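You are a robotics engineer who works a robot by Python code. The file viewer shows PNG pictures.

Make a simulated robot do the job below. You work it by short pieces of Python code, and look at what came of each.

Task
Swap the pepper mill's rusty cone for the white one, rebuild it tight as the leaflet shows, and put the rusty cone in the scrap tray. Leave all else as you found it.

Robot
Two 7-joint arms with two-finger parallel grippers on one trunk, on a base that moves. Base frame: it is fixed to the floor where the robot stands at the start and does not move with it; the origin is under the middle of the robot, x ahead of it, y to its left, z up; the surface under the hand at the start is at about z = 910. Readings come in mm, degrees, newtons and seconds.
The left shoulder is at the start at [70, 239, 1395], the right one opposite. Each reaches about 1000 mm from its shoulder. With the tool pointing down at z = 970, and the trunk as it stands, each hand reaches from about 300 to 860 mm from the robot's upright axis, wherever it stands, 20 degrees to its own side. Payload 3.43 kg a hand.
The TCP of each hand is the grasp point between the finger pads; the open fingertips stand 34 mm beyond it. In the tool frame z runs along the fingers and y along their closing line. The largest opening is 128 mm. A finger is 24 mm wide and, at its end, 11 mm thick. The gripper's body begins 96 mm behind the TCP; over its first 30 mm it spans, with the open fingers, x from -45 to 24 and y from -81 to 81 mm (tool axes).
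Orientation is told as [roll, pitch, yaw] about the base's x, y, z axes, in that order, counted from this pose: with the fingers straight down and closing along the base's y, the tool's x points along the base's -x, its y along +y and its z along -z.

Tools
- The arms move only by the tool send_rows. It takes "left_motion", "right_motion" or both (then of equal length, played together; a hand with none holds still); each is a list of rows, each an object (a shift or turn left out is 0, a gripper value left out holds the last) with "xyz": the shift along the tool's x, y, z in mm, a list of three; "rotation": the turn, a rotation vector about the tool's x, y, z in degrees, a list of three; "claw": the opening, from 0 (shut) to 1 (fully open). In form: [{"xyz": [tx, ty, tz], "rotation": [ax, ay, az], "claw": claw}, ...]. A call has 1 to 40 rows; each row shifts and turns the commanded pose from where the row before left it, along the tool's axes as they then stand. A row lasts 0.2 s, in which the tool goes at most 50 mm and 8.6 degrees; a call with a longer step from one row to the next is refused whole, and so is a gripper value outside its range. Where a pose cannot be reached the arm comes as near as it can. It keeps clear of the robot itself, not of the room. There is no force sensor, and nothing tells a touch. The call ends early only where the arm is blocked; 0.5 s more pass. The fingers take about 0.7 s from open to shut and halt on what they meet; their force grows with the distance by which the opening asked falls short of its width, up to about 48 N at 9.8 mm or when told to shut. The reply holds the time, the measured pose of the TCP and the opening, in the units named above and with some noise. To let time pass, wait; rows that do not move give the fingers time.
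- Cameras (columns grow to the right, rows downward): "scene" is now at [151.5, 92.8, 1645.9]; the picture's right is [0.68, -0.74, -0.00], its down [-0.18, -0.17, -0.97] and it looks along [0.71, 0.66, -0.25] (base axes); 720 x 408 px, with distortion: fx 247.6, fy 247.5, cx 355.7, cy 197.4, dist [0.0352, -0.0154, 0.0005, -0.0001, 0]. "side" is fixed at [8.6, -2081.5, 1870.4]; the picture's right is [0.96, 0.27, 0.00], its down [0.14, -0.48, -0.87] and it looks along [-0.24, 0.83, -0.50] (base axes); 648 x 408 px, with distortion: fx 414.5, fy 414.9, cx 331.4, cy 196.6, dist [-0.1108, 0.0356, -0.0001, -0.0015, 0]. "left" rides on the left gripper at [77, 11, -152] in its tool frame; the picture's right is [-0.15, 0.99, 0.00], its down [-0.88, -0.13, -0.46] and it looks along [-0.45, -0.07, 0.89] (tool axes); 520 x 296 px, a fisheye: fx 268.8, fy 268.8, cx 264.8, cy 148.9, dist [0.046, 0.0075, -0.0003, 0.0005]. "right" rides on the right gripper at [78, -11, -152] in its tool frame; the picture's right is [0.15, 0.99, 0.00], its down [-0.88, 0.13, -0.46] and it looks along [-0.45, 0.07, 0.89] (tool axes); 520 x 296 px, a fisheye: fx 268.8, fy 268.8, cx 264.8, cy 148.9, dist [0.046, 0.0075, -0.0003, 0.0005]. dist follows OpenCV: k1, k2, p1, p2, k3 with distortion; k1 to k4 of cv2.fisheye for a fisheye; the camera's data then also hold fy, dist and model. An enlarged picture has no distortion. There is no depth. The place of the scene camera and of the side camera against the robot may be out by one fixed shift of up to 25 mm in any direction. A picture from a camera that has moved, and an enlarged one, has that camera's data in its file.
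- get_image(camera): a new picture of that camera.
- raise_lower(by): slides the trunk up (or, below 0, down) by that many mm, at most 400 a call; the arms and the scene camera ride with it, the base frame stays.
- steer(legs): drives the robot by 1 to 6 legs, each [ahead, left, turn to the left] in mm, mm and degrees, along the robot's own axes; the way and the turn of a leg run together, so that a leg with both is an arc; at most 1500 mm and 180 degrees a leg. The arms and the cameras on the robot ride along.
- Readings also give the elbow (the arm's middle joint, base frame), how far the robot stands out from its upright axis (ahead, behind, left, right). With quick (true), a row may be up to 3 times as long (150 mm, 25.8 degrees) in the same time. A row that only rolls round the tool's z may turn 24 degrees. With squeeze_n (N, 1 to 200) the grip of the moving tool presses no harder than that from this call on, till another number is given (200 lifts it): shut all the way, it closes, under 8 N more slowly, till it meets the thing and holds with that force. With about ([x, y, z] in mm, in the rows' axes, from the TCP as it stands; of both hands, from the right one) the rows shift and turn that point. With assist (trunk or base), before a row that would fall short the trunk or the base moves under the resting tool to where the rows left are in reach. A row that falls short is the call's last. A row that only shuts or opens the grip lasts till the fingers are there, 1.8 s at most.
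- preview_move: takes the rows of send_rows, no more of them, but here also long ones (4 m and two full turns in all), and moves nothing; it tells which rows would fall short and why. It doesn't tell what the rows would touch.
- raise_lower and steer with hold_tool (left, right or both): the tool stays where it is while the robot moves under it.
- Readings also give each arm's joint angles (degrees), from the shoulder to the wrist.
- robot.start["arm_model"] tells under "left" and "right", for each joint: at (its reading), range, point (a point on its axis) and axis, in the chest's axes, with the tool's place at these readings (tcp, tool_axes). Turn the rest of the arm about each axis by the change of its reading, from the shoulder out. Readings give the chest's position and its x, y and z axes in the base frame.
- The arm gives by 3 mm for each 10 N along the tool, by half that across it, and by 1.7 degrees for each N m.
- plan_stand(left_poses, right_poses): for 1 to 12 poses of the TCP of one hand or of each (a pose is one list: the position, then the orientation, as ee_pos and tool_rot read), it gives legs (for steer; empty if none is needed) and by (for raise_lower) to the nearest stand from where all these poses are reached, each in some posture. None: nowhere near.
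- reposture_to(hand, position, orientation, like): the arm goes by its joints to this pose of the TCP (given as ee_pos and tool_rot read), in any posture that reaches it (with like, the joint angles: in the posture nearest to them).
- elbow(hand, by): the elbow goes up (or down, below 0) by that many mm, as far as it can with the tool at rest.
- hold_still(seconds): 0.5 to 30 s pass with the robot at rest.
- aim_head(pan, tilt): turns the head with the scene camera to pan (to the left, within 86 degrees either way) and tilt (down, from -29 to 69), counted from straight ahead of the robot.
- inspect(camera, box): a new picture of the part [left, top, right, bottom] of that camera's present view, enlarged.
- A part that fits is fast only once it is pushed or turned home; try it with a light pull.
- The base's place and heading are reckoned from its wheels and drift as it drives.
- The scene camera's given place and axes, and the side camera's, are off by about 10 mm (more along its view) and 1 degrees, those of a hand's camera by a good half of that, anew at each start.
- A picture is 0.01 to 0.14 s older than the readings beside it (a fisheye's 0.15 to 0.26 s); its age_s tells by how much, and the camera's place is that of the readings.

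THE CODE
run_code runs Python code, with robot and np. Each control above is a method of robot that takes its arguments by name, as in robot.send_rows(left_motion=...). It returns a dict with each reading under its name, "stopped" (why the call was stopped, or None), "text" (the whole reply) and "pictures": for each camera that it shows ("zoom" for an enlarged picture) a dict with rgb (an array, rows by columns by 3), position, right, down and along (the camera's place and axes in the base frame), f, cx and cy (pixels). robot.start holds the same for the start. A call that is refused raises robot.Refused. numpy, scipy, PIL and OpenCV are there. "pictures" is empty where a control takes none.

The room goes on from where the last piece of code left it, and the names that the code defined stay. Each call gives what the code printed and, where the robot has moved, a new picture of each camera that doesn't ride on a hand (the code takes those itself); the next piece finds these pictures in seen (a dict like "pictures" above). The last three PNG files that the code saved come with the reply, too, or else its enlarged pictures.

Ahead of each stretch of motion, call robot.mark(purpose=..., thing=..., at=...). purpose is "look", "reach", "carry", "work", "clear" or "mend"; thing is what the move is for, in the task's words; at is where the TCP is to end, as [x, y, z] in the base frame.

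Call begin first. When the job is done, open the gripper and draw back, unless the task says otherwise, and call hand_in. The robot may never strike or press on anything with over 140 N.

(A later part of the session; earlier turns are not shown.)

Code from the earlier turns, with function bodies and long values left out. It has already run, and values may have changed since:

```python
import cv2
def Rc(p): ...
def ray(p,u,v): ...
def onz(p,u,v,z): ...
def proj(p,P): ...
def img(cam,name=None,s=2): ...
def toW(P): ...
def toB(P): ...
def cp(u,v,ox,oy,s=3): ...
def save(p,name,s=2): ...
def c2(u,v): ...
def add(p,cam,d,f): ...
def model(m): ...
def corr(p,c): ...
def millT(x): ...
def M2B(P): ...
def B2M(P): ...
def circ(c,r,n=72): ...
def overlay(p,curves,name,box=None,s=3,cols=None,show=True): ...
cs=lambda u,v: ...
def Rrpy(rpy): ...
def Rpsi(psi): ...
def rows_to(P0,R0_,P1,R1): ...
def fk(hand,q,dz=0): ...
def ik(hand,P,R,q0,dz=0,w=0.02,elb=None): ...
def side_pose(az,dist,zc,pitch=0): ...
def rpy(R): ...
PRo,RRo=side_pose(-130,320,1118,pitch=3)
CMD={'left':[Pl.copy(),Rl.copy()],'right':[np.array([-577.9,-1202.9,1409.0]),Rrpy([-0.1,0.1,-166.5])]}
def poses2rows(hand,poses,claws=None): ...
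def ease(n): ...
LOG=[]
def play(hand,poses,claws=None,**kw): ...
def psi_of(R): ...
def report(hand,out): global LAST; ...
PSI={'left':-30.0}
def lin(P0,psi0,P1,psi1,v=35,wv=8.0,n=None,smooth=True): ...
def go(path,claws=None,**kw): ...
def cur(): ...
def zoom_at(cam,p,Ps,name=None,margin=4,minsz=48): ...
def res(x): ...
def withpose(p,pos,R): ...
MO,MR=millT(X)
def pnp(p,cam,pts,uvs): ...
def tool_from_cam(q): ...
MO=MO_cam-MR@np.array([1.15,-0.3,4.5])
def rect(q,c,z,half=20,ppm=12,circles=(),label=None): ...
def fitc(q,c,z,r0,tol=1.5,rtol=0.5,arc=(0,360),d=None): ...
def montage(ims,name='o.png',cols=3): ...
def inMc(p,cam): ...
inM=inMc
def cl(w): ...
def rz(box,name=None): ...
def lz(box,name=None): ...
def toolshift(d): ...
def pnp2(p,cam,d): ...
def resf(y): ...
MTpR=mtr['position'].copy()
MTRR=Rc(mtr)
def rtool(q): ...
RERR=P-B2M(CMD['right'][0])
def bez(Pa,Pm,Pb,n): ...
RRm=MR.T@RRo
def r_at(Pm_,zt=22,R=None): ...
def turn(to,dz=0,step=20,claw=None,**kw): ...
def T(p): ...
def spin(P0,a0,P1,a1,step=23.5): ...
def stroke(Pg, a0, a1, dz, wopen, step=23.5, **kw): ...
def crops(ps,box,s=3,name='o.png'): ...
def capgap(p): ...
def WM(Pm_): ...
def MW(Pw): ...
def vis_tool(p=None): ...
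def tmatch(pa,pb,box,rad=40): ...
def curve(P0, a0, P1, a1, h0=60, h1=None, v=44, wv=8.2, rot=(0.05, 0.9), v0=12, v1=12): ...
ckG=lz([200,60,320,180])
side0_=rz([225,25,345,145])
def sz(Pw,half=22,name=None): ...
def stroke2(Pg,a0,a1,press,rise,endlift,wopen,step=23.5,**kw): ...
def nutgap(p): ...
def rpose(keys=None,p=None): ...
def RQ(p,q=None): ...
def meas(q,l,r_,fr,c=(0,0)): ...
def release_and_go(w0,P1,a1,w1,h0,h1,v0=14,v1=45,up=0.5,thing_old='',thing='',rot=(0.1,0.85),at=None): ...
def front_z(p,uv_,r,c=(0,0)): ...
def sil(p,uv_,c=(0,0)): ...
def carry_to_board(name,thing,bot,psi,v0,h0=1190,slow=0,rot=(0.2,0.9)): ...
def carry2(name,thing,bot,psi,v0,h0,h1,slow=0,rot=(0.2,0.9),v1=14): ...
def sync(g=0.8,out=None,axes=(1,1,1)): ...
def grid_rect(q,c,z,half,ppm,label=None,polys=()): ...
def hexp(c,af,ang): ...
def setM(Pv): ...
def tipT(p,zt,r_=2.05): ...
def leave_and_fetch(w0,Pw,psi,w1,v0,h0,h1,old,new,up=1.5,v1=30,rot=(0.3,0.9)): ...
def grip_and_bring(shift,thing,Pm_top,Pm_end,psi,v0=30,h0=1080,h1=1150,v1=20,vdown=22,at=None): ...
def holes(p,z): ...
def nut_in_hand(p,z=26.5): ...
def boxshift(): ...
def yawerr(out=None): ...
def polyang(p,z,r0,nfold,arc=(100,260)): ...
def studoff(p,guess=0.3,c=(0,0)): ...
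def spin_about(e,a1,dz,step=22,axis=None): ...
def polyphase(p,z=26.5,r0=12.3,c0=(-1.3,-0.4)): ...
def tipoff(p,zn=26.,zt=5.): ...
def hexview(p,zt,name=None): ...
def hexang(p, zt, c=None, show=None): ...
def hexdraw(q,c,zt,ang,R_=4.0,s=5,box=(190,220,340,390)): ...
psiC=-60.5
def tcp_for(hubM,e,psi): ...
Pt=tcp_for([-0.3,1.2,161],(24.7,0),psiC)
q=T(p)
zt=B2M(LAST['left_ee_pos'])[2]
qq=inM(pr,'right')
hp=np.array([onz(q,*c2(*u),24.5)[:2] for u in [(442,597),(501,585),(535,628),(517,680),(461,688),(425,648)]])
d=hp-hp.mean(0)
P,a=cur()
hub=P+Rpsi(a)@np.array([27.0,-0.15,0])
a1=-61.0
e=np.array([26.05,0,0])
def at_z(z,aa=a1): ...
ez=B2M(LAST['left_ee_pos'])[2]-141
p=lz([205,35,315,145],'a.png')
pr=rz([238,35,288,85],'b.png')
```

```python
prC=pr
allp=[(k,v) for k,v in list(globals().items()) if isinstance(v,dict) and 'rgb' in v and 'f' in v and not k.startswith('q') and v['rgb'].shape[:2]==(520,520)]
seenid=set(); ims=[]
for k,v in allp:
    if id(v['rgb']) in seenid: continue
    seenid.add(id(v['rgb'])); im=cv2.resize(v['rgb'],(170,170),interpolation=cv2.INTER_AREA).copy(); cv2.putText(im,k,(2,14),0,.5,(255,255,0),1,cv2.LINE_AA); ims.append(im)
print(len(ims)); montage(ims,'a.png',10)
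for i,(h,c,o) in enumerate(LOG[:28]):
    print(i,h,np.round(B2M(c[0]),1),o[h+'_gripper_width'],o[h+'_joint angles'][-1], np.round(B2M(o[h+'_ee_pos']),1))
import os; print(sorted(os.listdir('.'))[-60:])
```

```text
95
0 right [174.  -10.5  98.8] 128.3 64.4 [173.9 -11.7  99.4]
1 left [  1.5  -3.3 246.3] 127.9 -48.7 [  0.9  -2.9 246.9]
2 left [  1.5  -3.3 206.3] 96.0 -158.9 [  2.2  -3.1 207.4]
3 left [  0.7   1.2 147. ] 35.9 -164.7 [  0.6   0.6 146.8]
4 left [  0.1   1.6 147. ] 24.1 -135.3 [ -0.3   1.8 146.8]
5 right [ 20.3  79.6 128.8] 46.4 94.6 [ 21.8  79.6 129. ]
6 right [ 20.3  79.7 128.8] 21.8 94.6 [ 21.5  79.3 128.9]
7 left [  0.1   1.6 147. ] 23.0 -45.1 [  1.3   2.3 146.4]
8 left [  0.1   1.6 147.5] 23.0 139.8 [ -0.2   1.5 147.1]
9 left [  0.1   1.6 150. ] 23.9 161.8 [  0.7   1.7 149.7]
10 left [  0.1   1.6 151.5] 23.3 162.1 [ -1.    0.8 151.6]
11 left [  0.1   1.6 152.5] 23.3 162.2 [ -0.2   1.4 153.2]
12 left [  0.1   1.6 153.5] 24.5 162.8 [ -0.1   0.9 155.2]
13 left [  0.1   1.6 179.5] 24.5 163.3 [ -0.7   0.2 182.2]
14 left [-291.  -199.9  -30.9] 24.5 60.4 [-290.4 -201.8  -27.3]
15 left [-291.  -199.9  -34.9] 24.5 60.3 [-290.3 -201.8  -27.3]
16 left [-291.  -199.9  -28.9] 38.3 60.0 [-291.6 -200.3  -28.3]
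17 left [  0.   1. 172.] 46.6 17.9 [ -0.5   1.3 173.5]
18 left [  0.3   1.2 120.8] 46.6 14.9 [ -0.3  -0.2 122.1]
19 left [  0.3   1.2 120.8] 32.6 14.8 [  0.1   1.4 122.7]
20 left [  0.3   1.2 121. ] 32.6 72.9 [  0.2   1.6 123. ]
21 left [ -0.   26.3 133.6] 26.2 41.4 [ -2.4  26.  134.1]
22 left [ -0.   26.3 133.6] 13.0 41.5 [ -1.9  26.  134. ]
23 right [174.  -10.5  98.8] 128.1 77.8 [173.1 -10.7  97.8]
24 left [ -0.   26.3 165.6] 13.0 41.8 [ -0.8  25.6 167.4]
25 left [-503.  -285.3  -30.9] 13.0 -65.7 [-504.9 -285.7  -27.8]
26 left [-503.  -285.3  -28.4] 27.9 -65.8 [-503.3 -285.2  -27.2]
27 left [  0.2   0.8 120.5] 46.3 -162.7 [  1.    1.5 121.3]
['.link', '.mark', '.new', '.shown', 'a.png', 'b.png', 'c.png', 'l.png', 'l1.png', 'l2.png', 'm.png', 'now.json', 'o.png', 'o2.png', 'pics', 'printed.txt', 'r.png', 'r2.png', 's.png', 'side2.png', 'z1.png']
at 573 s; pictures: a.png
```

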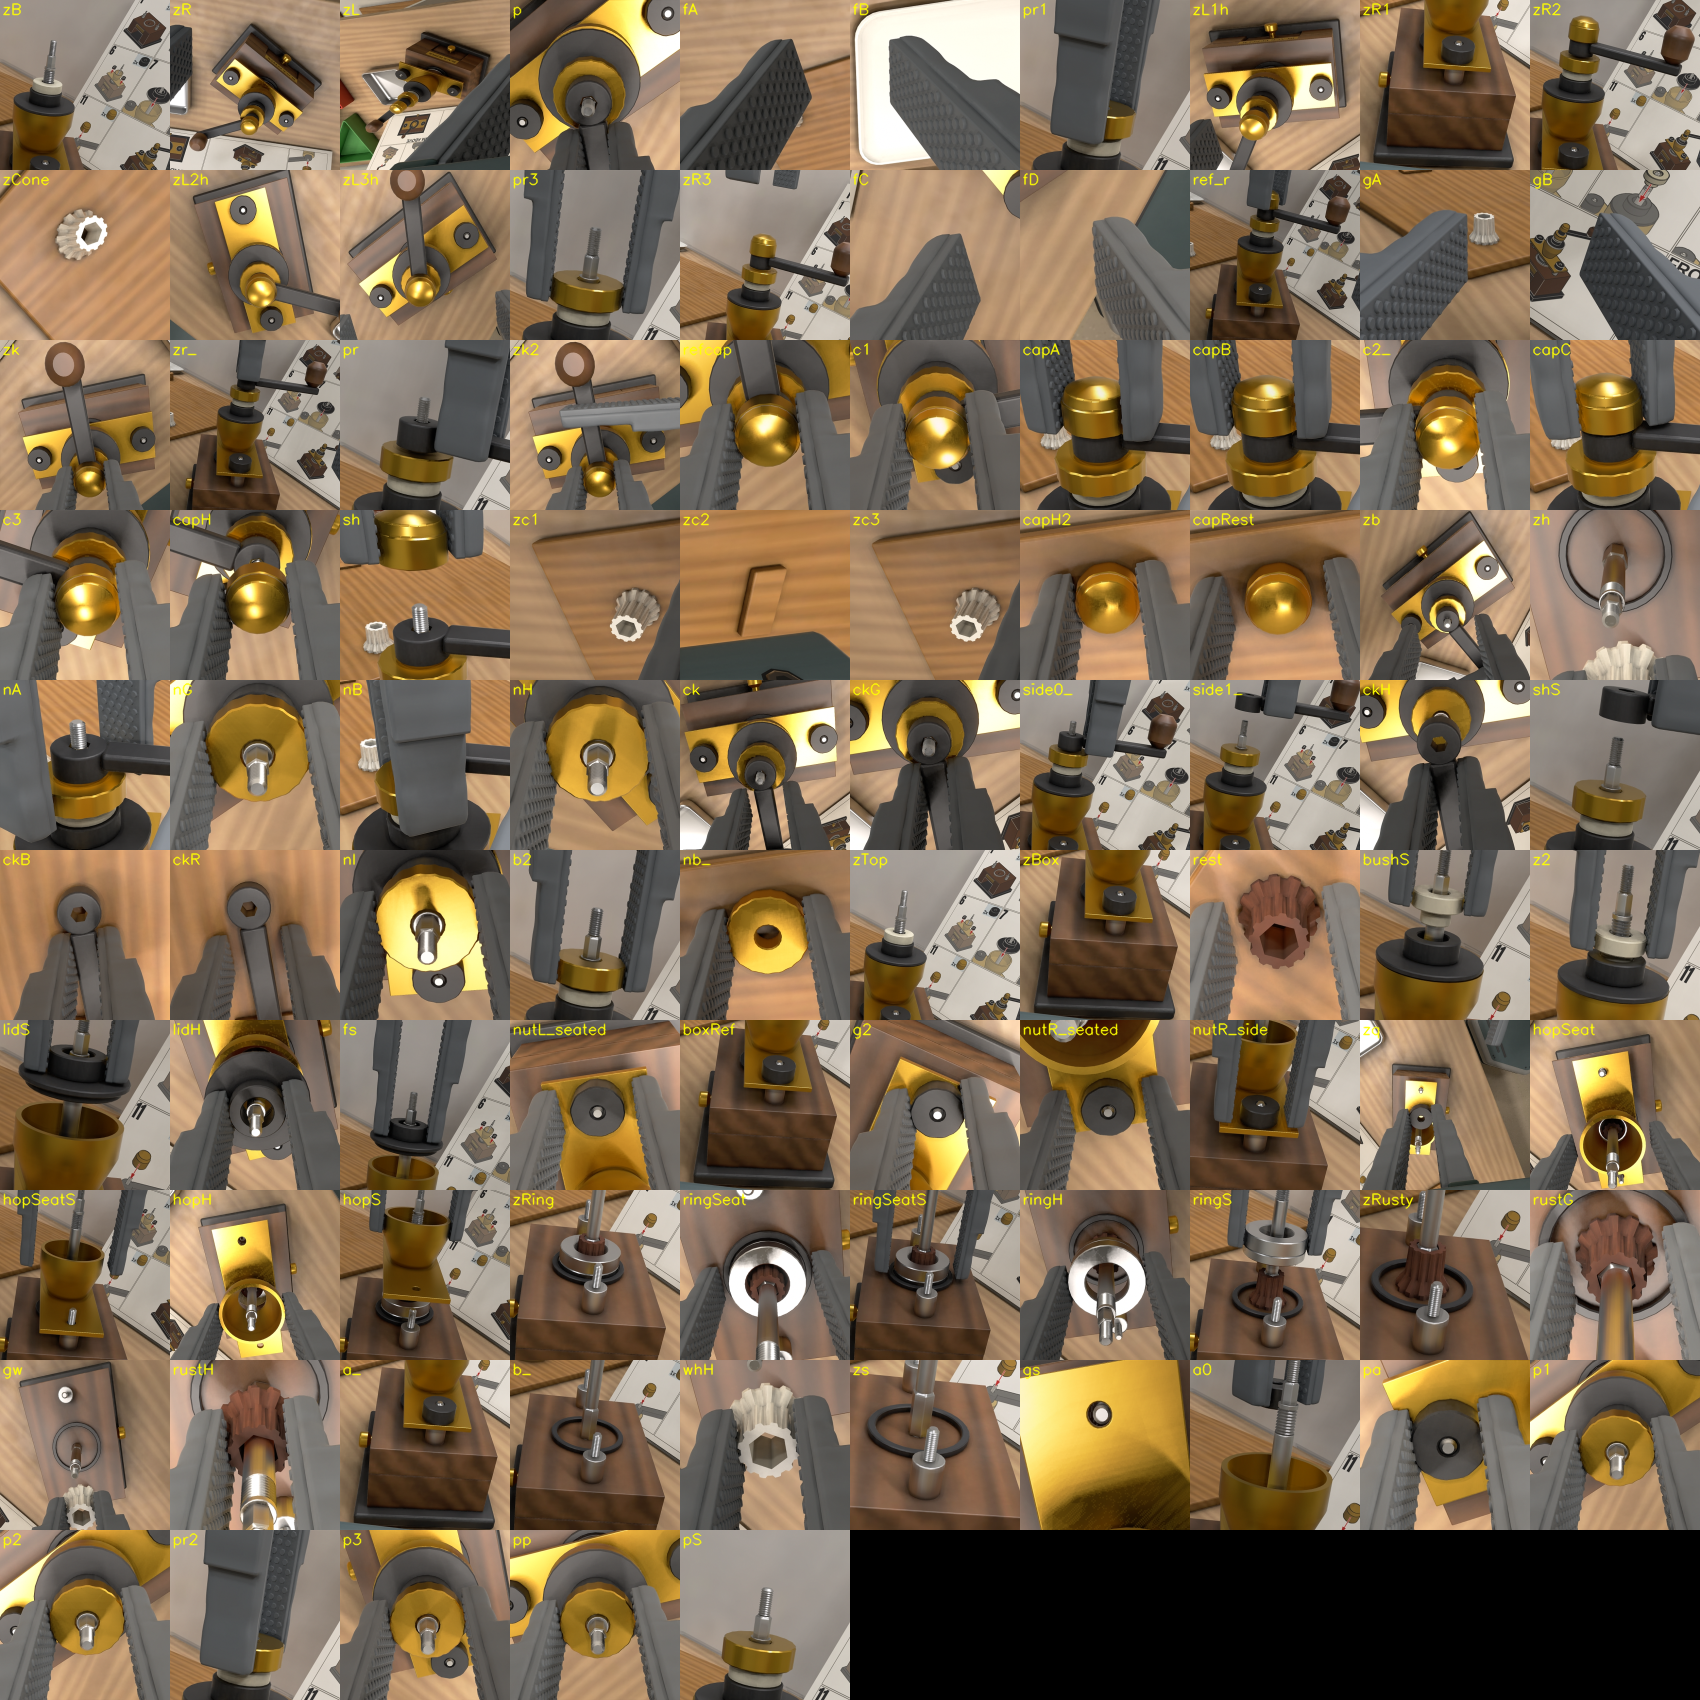

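```python
def warp_to(src,dst):
    h,w=dst['rgb'].shape[:2]; u,v=np.meshgrid(np.arange(w),np.arange(h))
    d=np.stack([(u-dst['cx'])/dst['f'],(v-dst['cy'])/dst['f'],np.ones_like(u,float)],-1)@Rc(dst).T@Rc(src)
    return cv2.remap(np.ascontiguousarray(src['rgb']),(d[...,0]/d[...,2]*src['f']+src['cx']).astype(np.float32),(d[...,1]/d[...,2]*src['f']+src['cy']).astype(np.float32),cv2.INTER_CUBIC)
print(side0_['position'],prC['position'],side0_['f'])
w0=dict(prC); w0['rgb']=warp_to(side0_,prC)
crops([w0,prC],(100,160,400,500),3,'a.png')
crops([ckG,p],(150,150,400,450),3,'b.png')
```

```text
[-670.1 -894.3 1116.1] [-670.3 -893.4 1115.9] 1060.4
at 573 s; pictures: a.png, b.png
```

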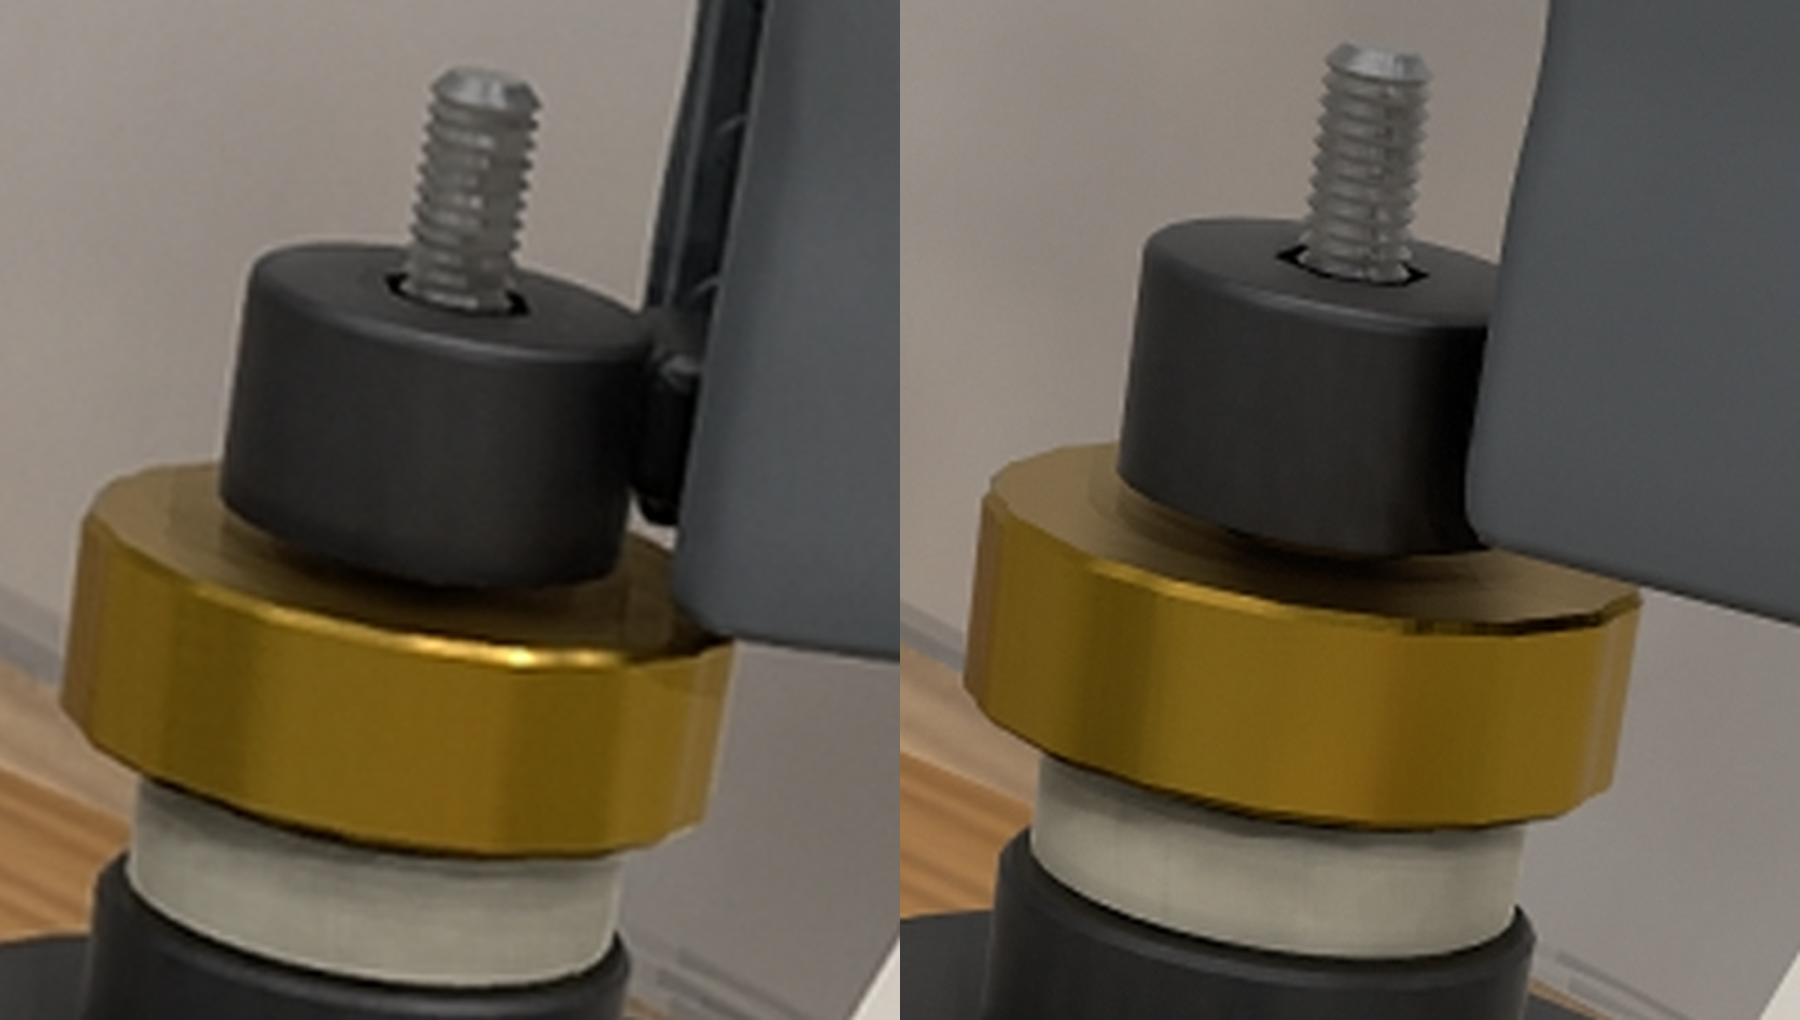

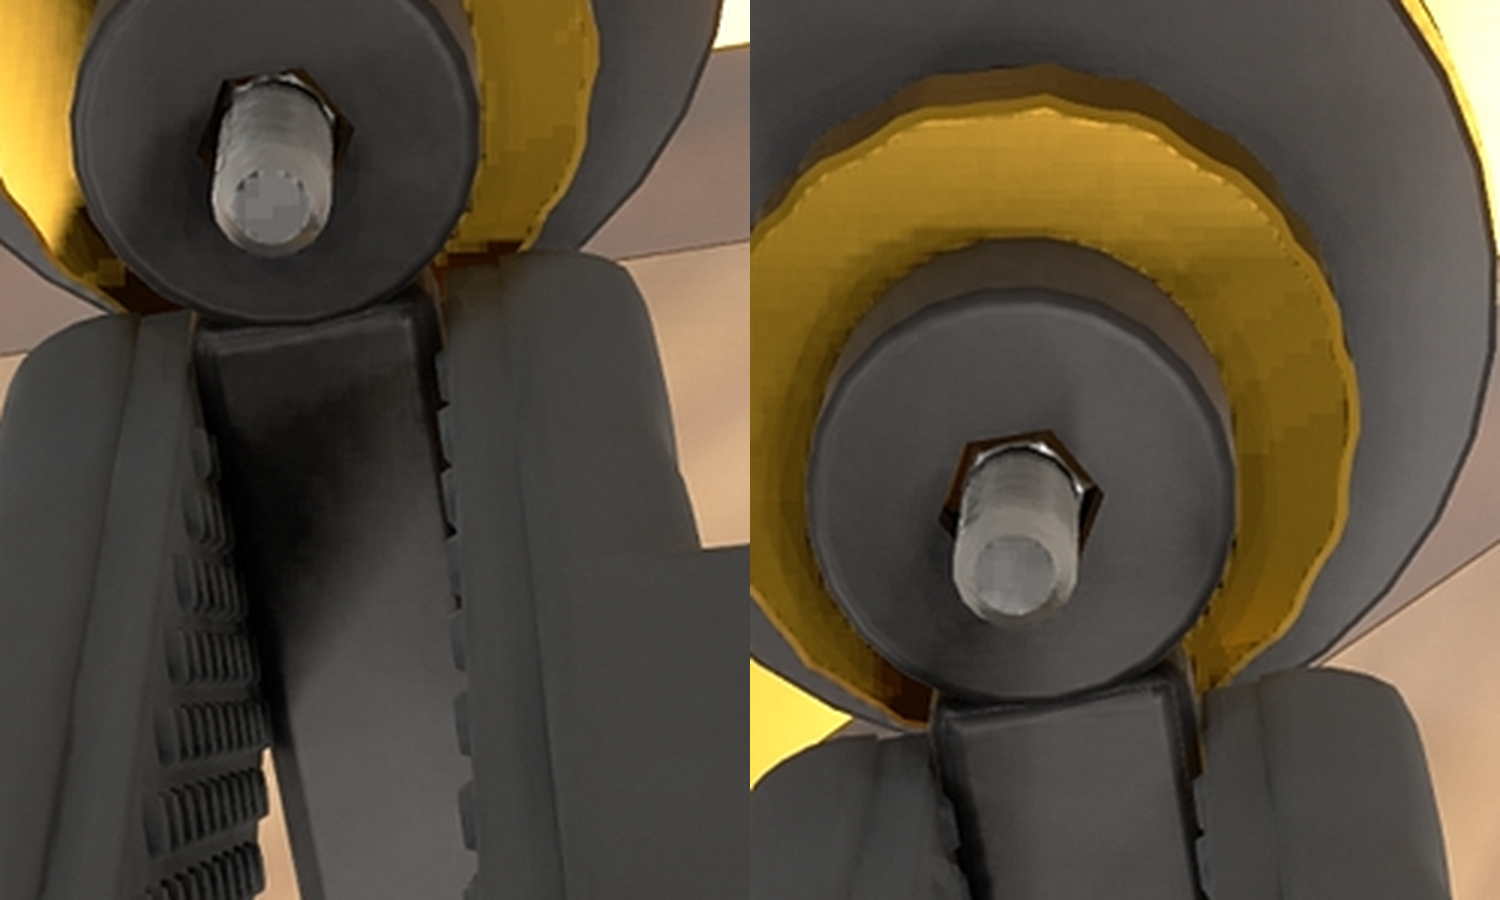

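```python
print(RRm, RERR, B2M(PRo), B2M(CMD['right'][0]))
def play2(lp,rp,lc=None,rc=None,**kw):
    global LAST
    n=max(len(lp),len(rp)); pad=lambda x,v=None: list(x)+[x[-1] if v is None else None]*(n-len(x))
    lc=(list(lc) if lc else [])+[None]*n; rc=(list(rc) if rc else [])+[None]*n
    L=[(np.array(P,float),Rpsi(a)) for P,a in pad(lp)]; R_=pad(rp)
    for i in range(0,n,40):
        l=L[i:i+40]; r_=R_[i:i+40]
        out=robot.send_rows(left_motion=poses2rows('left',l,lc[i:i+len(l)]),right_motion=poses2rows('right',r_,rc[i:i+len(l)]),**kw)
        CMD['left']=[l[-1][0].copy(),l[-1][1].copy()]; CMD['right']=[r_[-1][0].copy(),r_[-1][1].copy()]
        LOG.append(('left',CMD['left'],out))
        if out['stopped']: print('STOPPED',out['stopped']); print(out['text']); break
    PSI['left']=lp[-1][1]; report('right',out); report('left',out); return out
kn=np.array([-0.4+81.5*np.cos(np.radians(62)),0.3+81.5*np.sin(np.radians(62)),125.5])
Pk2=r_at(kn,22); print(kn,B2M(Pk2))
zk_=rz([250,15,370,135],'b.png'); qq=inM(zk_,'right')
print(proj(qq,np.array([kn,kn+[0,0,12],[0,0,121.8]]))*2)
Pa=CMD['right'][0].copy(); rp=[(P_,RRo) for P_ in bez(Pa,M2B([172,60,135]),Pk2,10)]
print(robot.preview_move(right_motion=poses2rows('right',rp,None))['text'])
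```

```text
[[-0.05  0.11 -0.99]
 [ 0.01  0.99  0.11]
 [ 1.    0.   -0.05]] [ 1.32  0.46 -3.15] [174.04 -10.49  98.76] [174.04 -10.49  98.76]
[ 37.86  72.26 125.5 ] [ 58.39  69.49 129.8 ]
[[671.48 450.43]
 [697.09 358.01]
 [118.31 351.79]]
every row is in reach
at 573 s; pictures: scene, side, b.png
```

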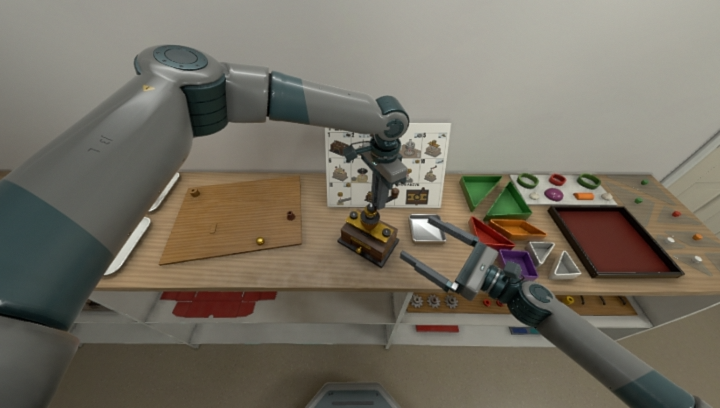

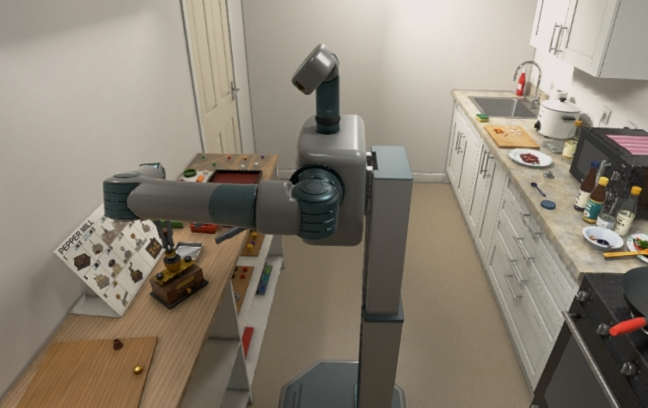

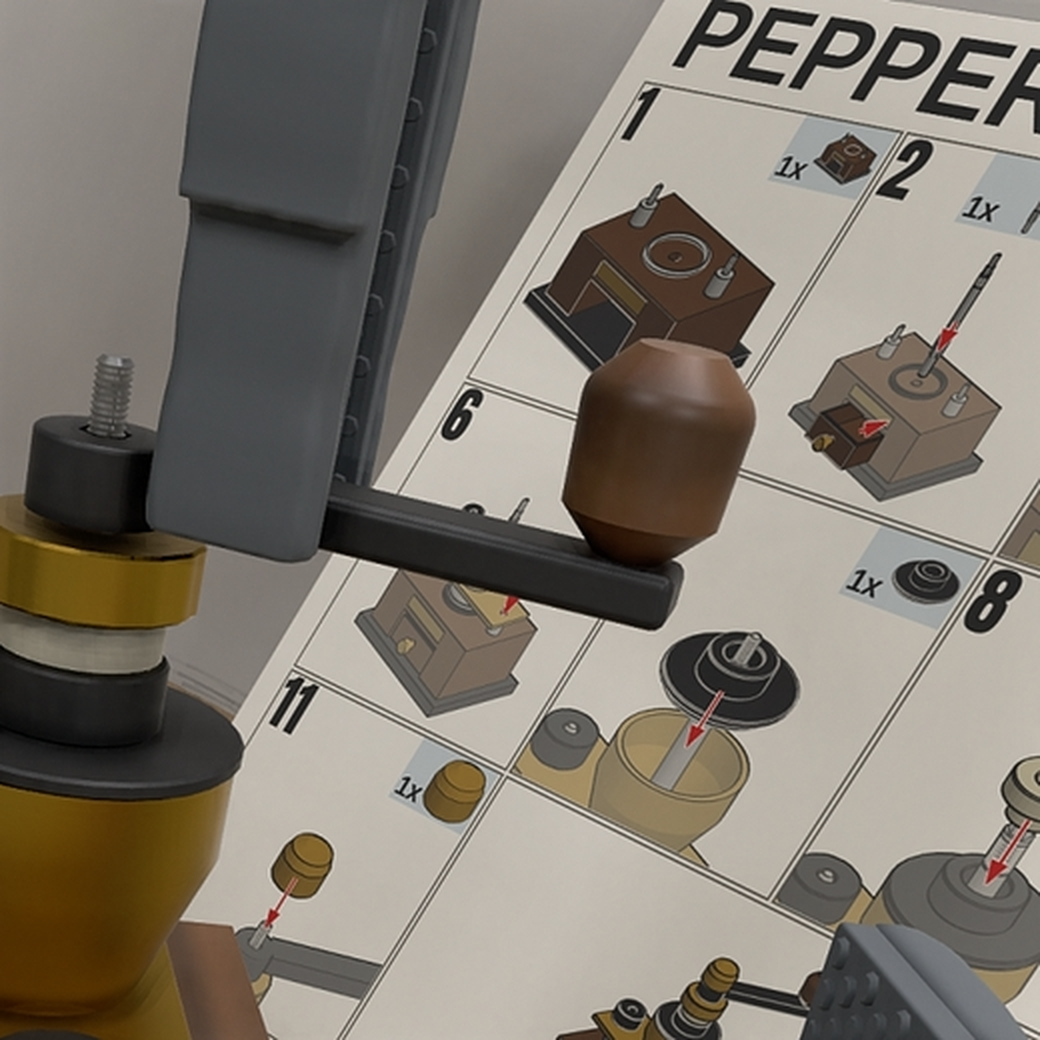

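```python
P,a=cur(); print(B2M(hub))
kn=np.array([37.8,71.2,126.5]); Pk2=r_at(kn,22)
Pu=np.r_[P[:2],MO[2]+137.6]; Ph=np.r_[hub[:2],MO[2]+136]; Pn=np.r_[hub[:2],MO[2]+122.0]
lp=[(Pu,a),(Pu,a)]+[(Pu+(Ph-Pu)*s,a) for s in (0.3,0.72,0.96)]+[(Ph+(Pn-Ph)*s,a+24*s) for s in (0.25,0.55,0.85,1.0)]
lc=[None,cl(45)]
Pa=CMD['right'][0].copy(); rp=[(Pa,RRo)]*2+[(P_,RRo) for P_ in bez(Pa,M2B([172,62,136]),Pk2,10)]
rc=[None]*2+list(np.linspace(0.9,cl(44),5))
robot.mark(purpose="reach",thing="brass nut and crank knob",at=list(map(float,Pn)))
r=play2(lp,rp,lc,rc)
p=lz([205,75,315,185],'a.png'); q=T(p); print(fitc(q,(0,0),26,17.3,tol=4,rtol=0))
pr=img('right','b.png')
```

```text
[ -1.19  -0.92 161.  ]
t=576.5 W=[ 611.81 -139.27 1062.5 ] M=[ 58.42  67.71 129.11] err=[-0.64  0.32 -1.69] rerr=[-0.09  0.11  0.21] w=43.7 q=[ 22.  48. -48. 109. 135.  -4.  93.]
["left joints allow a turn about the tool's z of: [210.0, -130.0]", "right joints allow a turn about the tool's z of: [100.0, -290.0]"]
t=576.5 W=[ 587.52  -51.7  1055.8 ] M=[ -0.65  -1.34 122.41] err=[-0.65 -0.22  0.41] rerr=[0.1 0.1 0.1] w=44.8 q=[  95.    6. -112.   88.   96.  -69.   43.]
["left joints allow a turn about the tool's z of: [210.0, -130.0]", "right joints allow a turn about the tool's z of: [100.0, -290.0]"]
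[-3.05 -2.08 17.3 ]
at 577 s; pictures: scene, side, a.png, b.png
```

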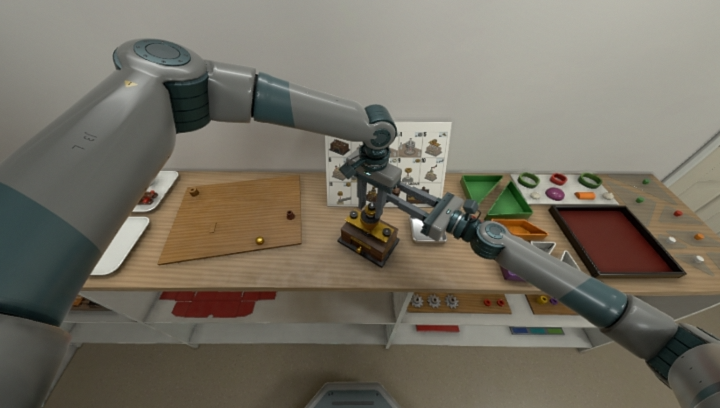

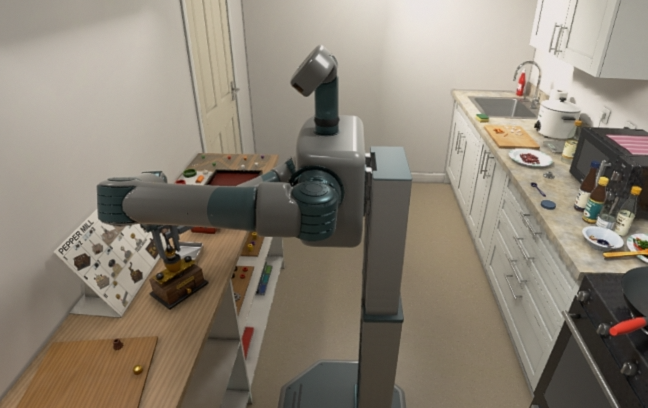

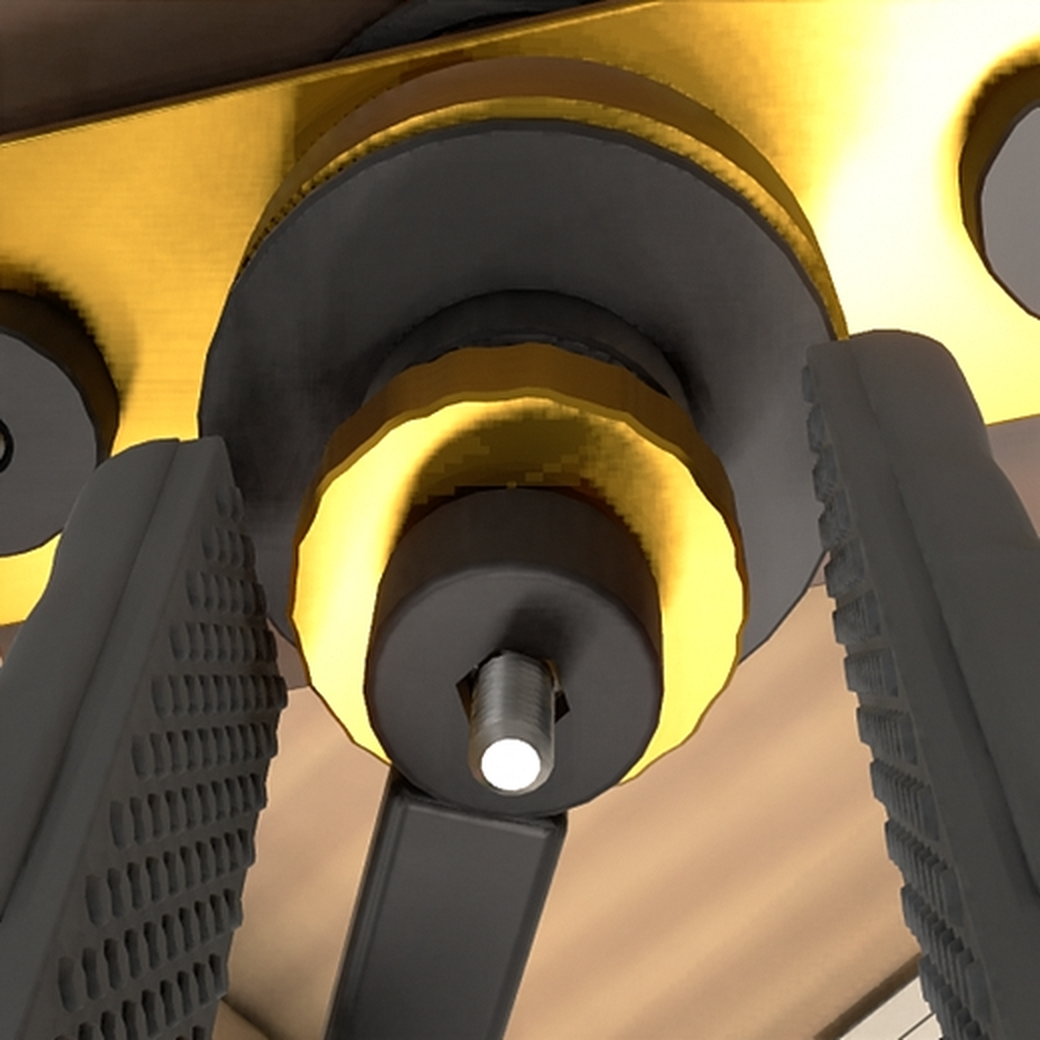

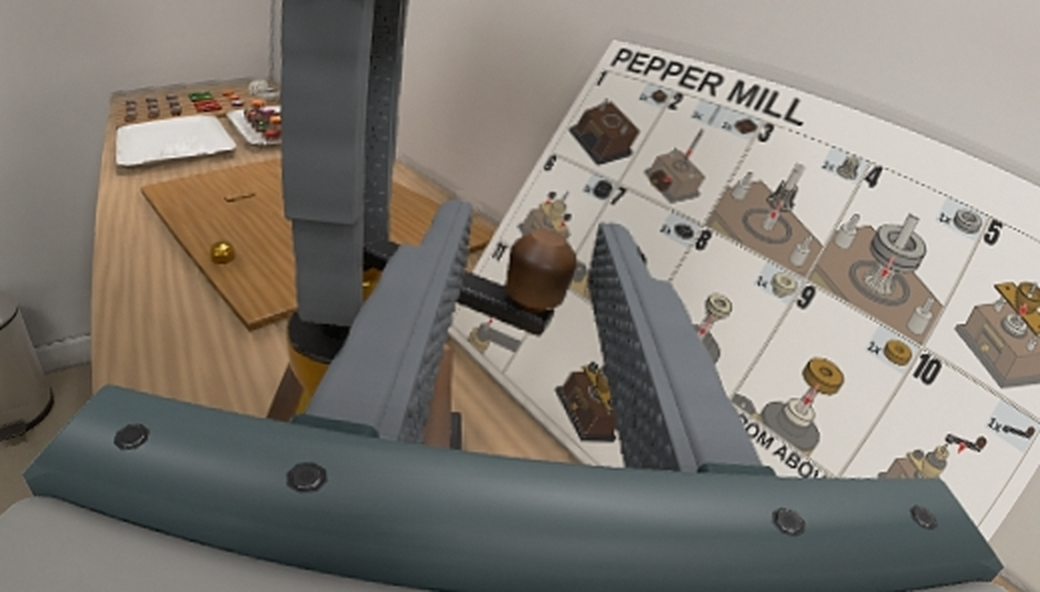

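```python
pl=lz([130,150,290,296],'a.png'); zz=rz([215,85,325,195],'b.png')
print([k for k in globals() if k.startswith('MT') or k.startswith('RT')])
```

```text
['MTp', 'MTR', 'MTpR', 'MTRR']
at 577 s; pictures: a.png, b.png
```

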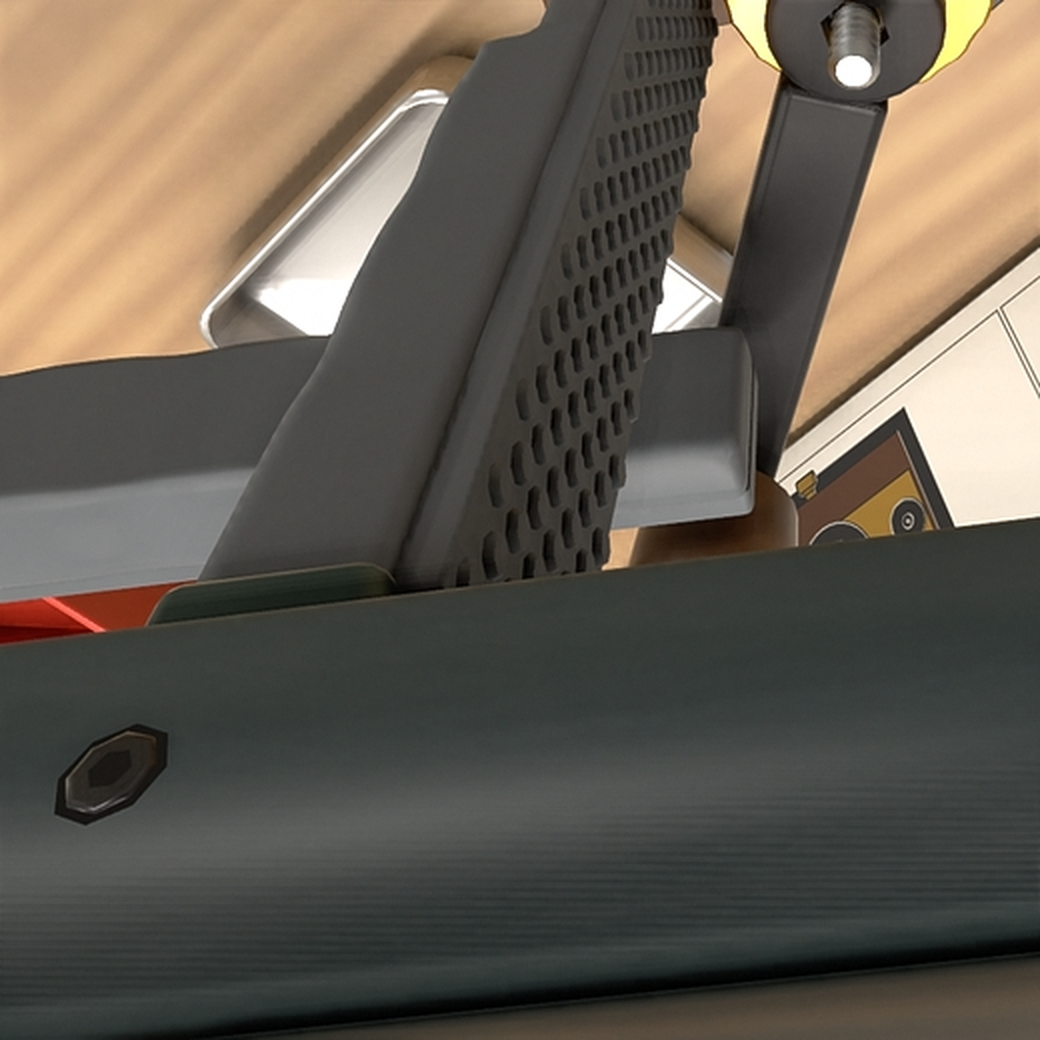

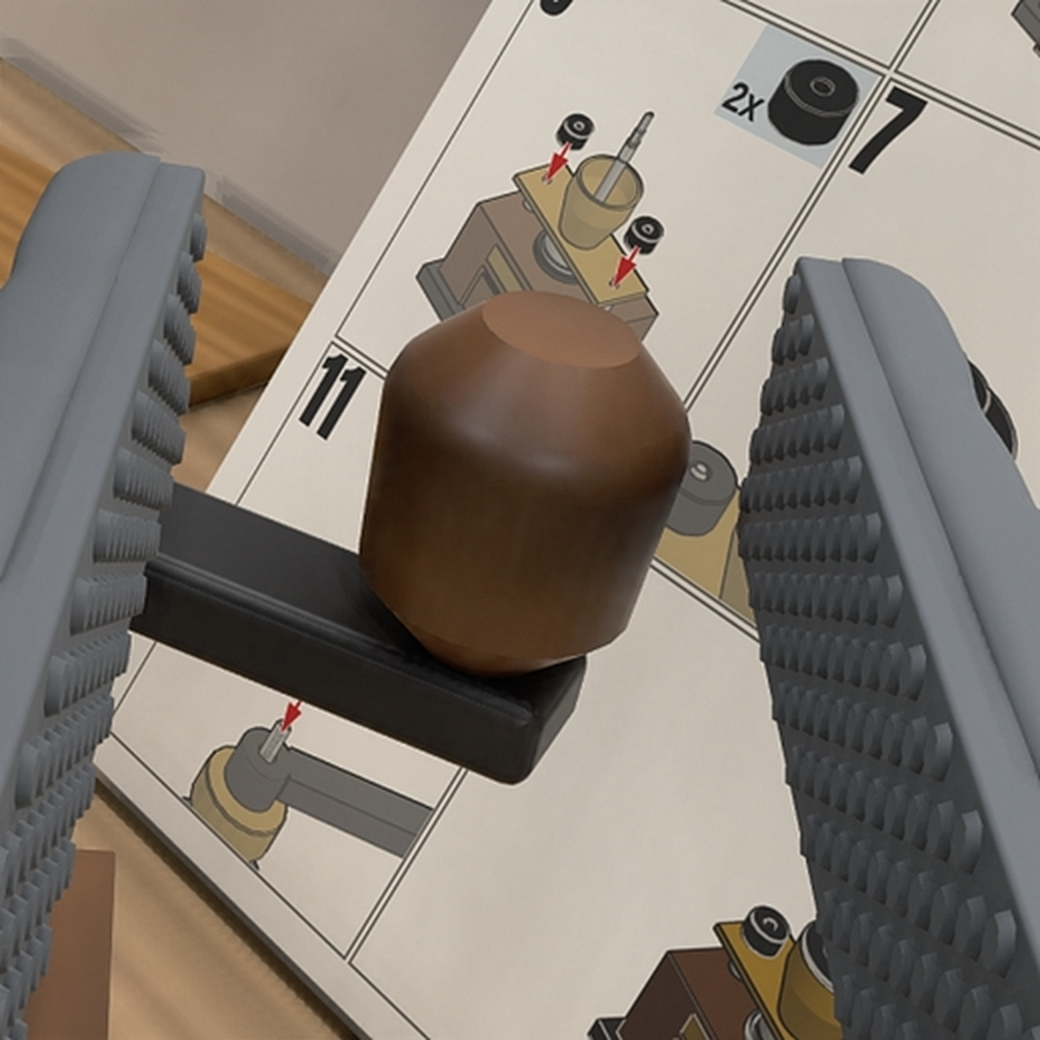

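```python
qt=withpose(zz,MTpR,Rc(zz)) if False else None
# zoom axes in the right tool frame
Rt=Rrpy(LAST['right_tool_rot']); Pt_=np.array(LAST['right_ee_pos'])
full=img('right'); Rrel=Rc(full).T@Rc(zz); qt=withpose(zz,MTpR,MTRR@Rrel)
def dirn(u): return ray(qt,*c2(*u))[1]
for l,r_ in [((378,400),(690,440)),((361,540),(640,600))]:
    dl,dr=dirn(l),dirn(r_); dl/=np.linalg.norm(dl); dr/=np.linalg.norm(dr)
    half=np.arccos(dl@dr)/2; m=(dl+dr)/np.linalg.norm(dl+dr); print(MTpR+m*12.25/np.sin(half))
for u in [(204,170),(797,258)]:
    o,d=ray(qt,*c2(*u)); print(o+d*(34-o[2])/d[2])
o,d=ray(qt,*c2(562,330)); print([np.round(o+d*(z-o[2])/d[2],1) for z in (18,22,26)])
```

```text
[-4.12  4.85 32.59]
[-23.49   5.32  44.62]
[ 11.58 -22.74  34.  ]
[11.57 22.58 34.  ]
[array([ 9.2,  4.4, 18. ]), array([ 7.6,  4.8, 22. ]), array([ 6.1,  5.2, 26. ])]
at 577 s; pictures: none, as the robot has not moved
```

```python
P,a=cur(); Pl=toolshift([-2.2,-1.4,0]); Pr=CMD['right'][0]+CMD['right'][1]@np.array([-2.5,3.6,1.5])
robot.mark(purpose="work",thing="brass nut",at=list(map(float,Pl)))
r=play2([(Pl,a),(Pl,a)],[(Pr,RRo),(Pr,RRo)],[None,0],[None,0])
p0_=lz([205,75,315,185]); print(yawerr())
ps=[p0_]
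for k in range(3):
    turn(cur()[1]-12,0,step=12); ps.append(lz([205,75,315,185])); print('psi',cur()[1],'lag',round(yawerr(),2),B2M(LAST['right_ee_pos']))
    if yawerr()<-0.95: break
crops(ps,(130,140,400,460),2,'a.png')
```

```text
t=577.4 W=[ 614.45 -141.96 1062.1 ] M=[ 59.18  71.41 128.71] err=[-1.64 -1.11  0.48] rerr=[-0.09  0.23  0.43] w=21.9 q=[ 21.  48. -47. 108. 135.  -6.  93.]
["left joints allow a turn about the tool's z of: [210.0, -130.0]", "right joints allow a turn about the tool's z of: [100.0, -290.0]"]
t=577.4 W=[ 588.32  -52.62 1055.5 ] M=[ -0.34  -0.16 122.11] err=[-0.76  1.31  0.11] rerr=[ 0.1  0.3 -0. ] w=34.9 q=[  95.    6. -112.   88.   96.  -69.   43.]
["left joints allow a turn about the tool's z of: [210.0, -130.0]", "right joints allow a turn about the tool's z of: [100.0, -290.0]"]
-0.0002617993877957064
t=578.2 W=[ 588.88  -52.44 1055.5 ] M=[ -0.8    0.2  122.11] err=[-0.2   1.49  0.11] rerr=[ 0.2  0.5 -0.5] w=34.9 q=[  94.    6. -111.   87.   96.  -70.   31.]
["left joints allow a turn about the tool's z of: [200.0, -140.0]"]
psi -49.0 lag -0.5 [ 59.33  71.57 129.01]
t=578.8 W=[ 588.47  -52.44 1055.5 ] M=[ -0.57  -0.14 122.11] err=[-0.61  1.48  0.11] rerr=[ 0.2  0.1 -0.6] w=34.9 q=[  95.    6. -111.   88.   96.  -70.   20.]
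["left joints allow a turn about the tool's z of: [190.0, -150.0]"]
psi -61.0 lag -0.6 [ 59.75  71.3  129.01]
t=579.6 W=[ 589.59  -52.92 1055.4 ] M=[ -0.8    1.06 122.01] err=[0.51 1.01 0.01] rerr=[ 0.4  0.3 -0.4] w=34.9 q=[  94.    6. -110.   87.   95.  -71.    7.]
["left joints allow a turn about the tool's z of: [170.0, -180.0]"]
psi -73.0 lag -0.4 [ 60.08  71.   129.71]
at 580 s; pictures: scene, side
```

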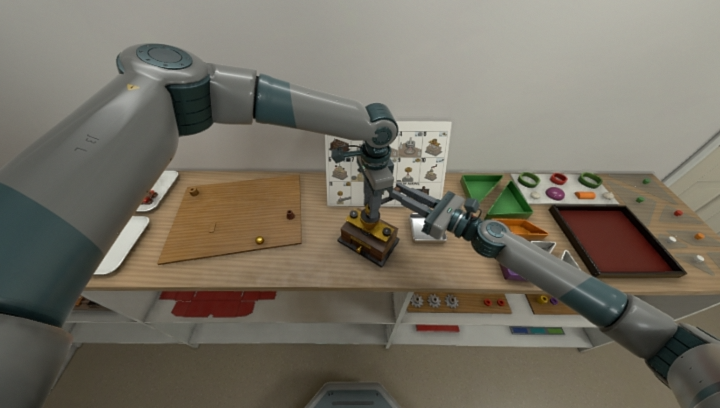

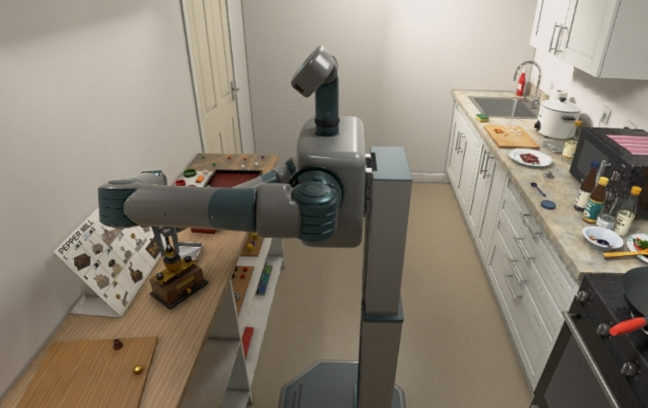

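```python
crops(ps,(140,150,400,480),2,'c.png')
ims=[]
for pp in ps:
    q=T(pp); n=fitc(q,(-.8,-.3),26,17.3,tol=2.5,rtol=0); h=fitc(q,n[:2],10,10.3,tol=2.5,rtol=0.3); print(n,h); ims.append(rect(q,h[:2],10,6,36))
montage(ims,'b.png',4)
```

```text
[-2.23 -0.24 17.3 ] [-1.83 -0.58 10.42]
[-2.22 -0.25 17.3 ] [-1.95 -0.63 10.42]
[-2.32 -0.25 17.3 ] [-2.14 -0.47 10.46]
[-2.3  -0.28 17.3 ] [-1.41 -0.47 10.36]
at 580 s; pictures: b.png
```

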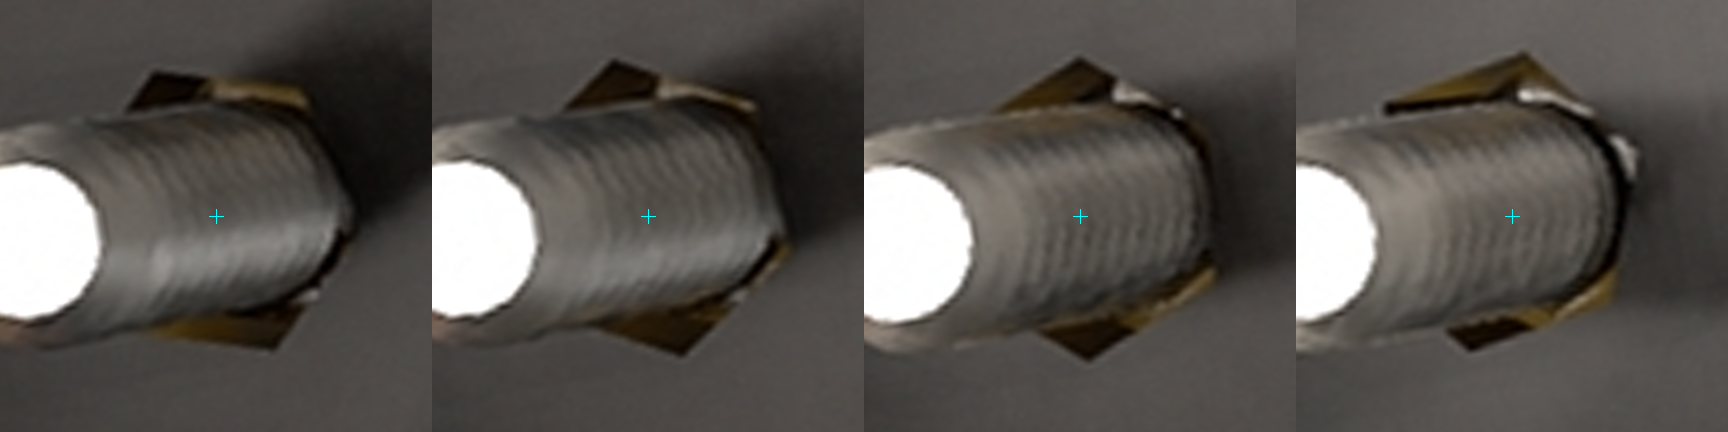

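```python
ims=[]
for pp in ps:
    q=T(pp); ims.append(rect(q,(-8,-.3),18,30,7.5))
montage(ims,'a.png',4)
ims=[]
for pp in ps:
    q=T(pp); ims.append(rect(q,(8,-.3),26,14,16))
montage(ims,'c.png',4)
zz2=rz([215,85,325,195],'b.png')
```

```text
at 580 s; pictures: a.png, c.png, b.png
```

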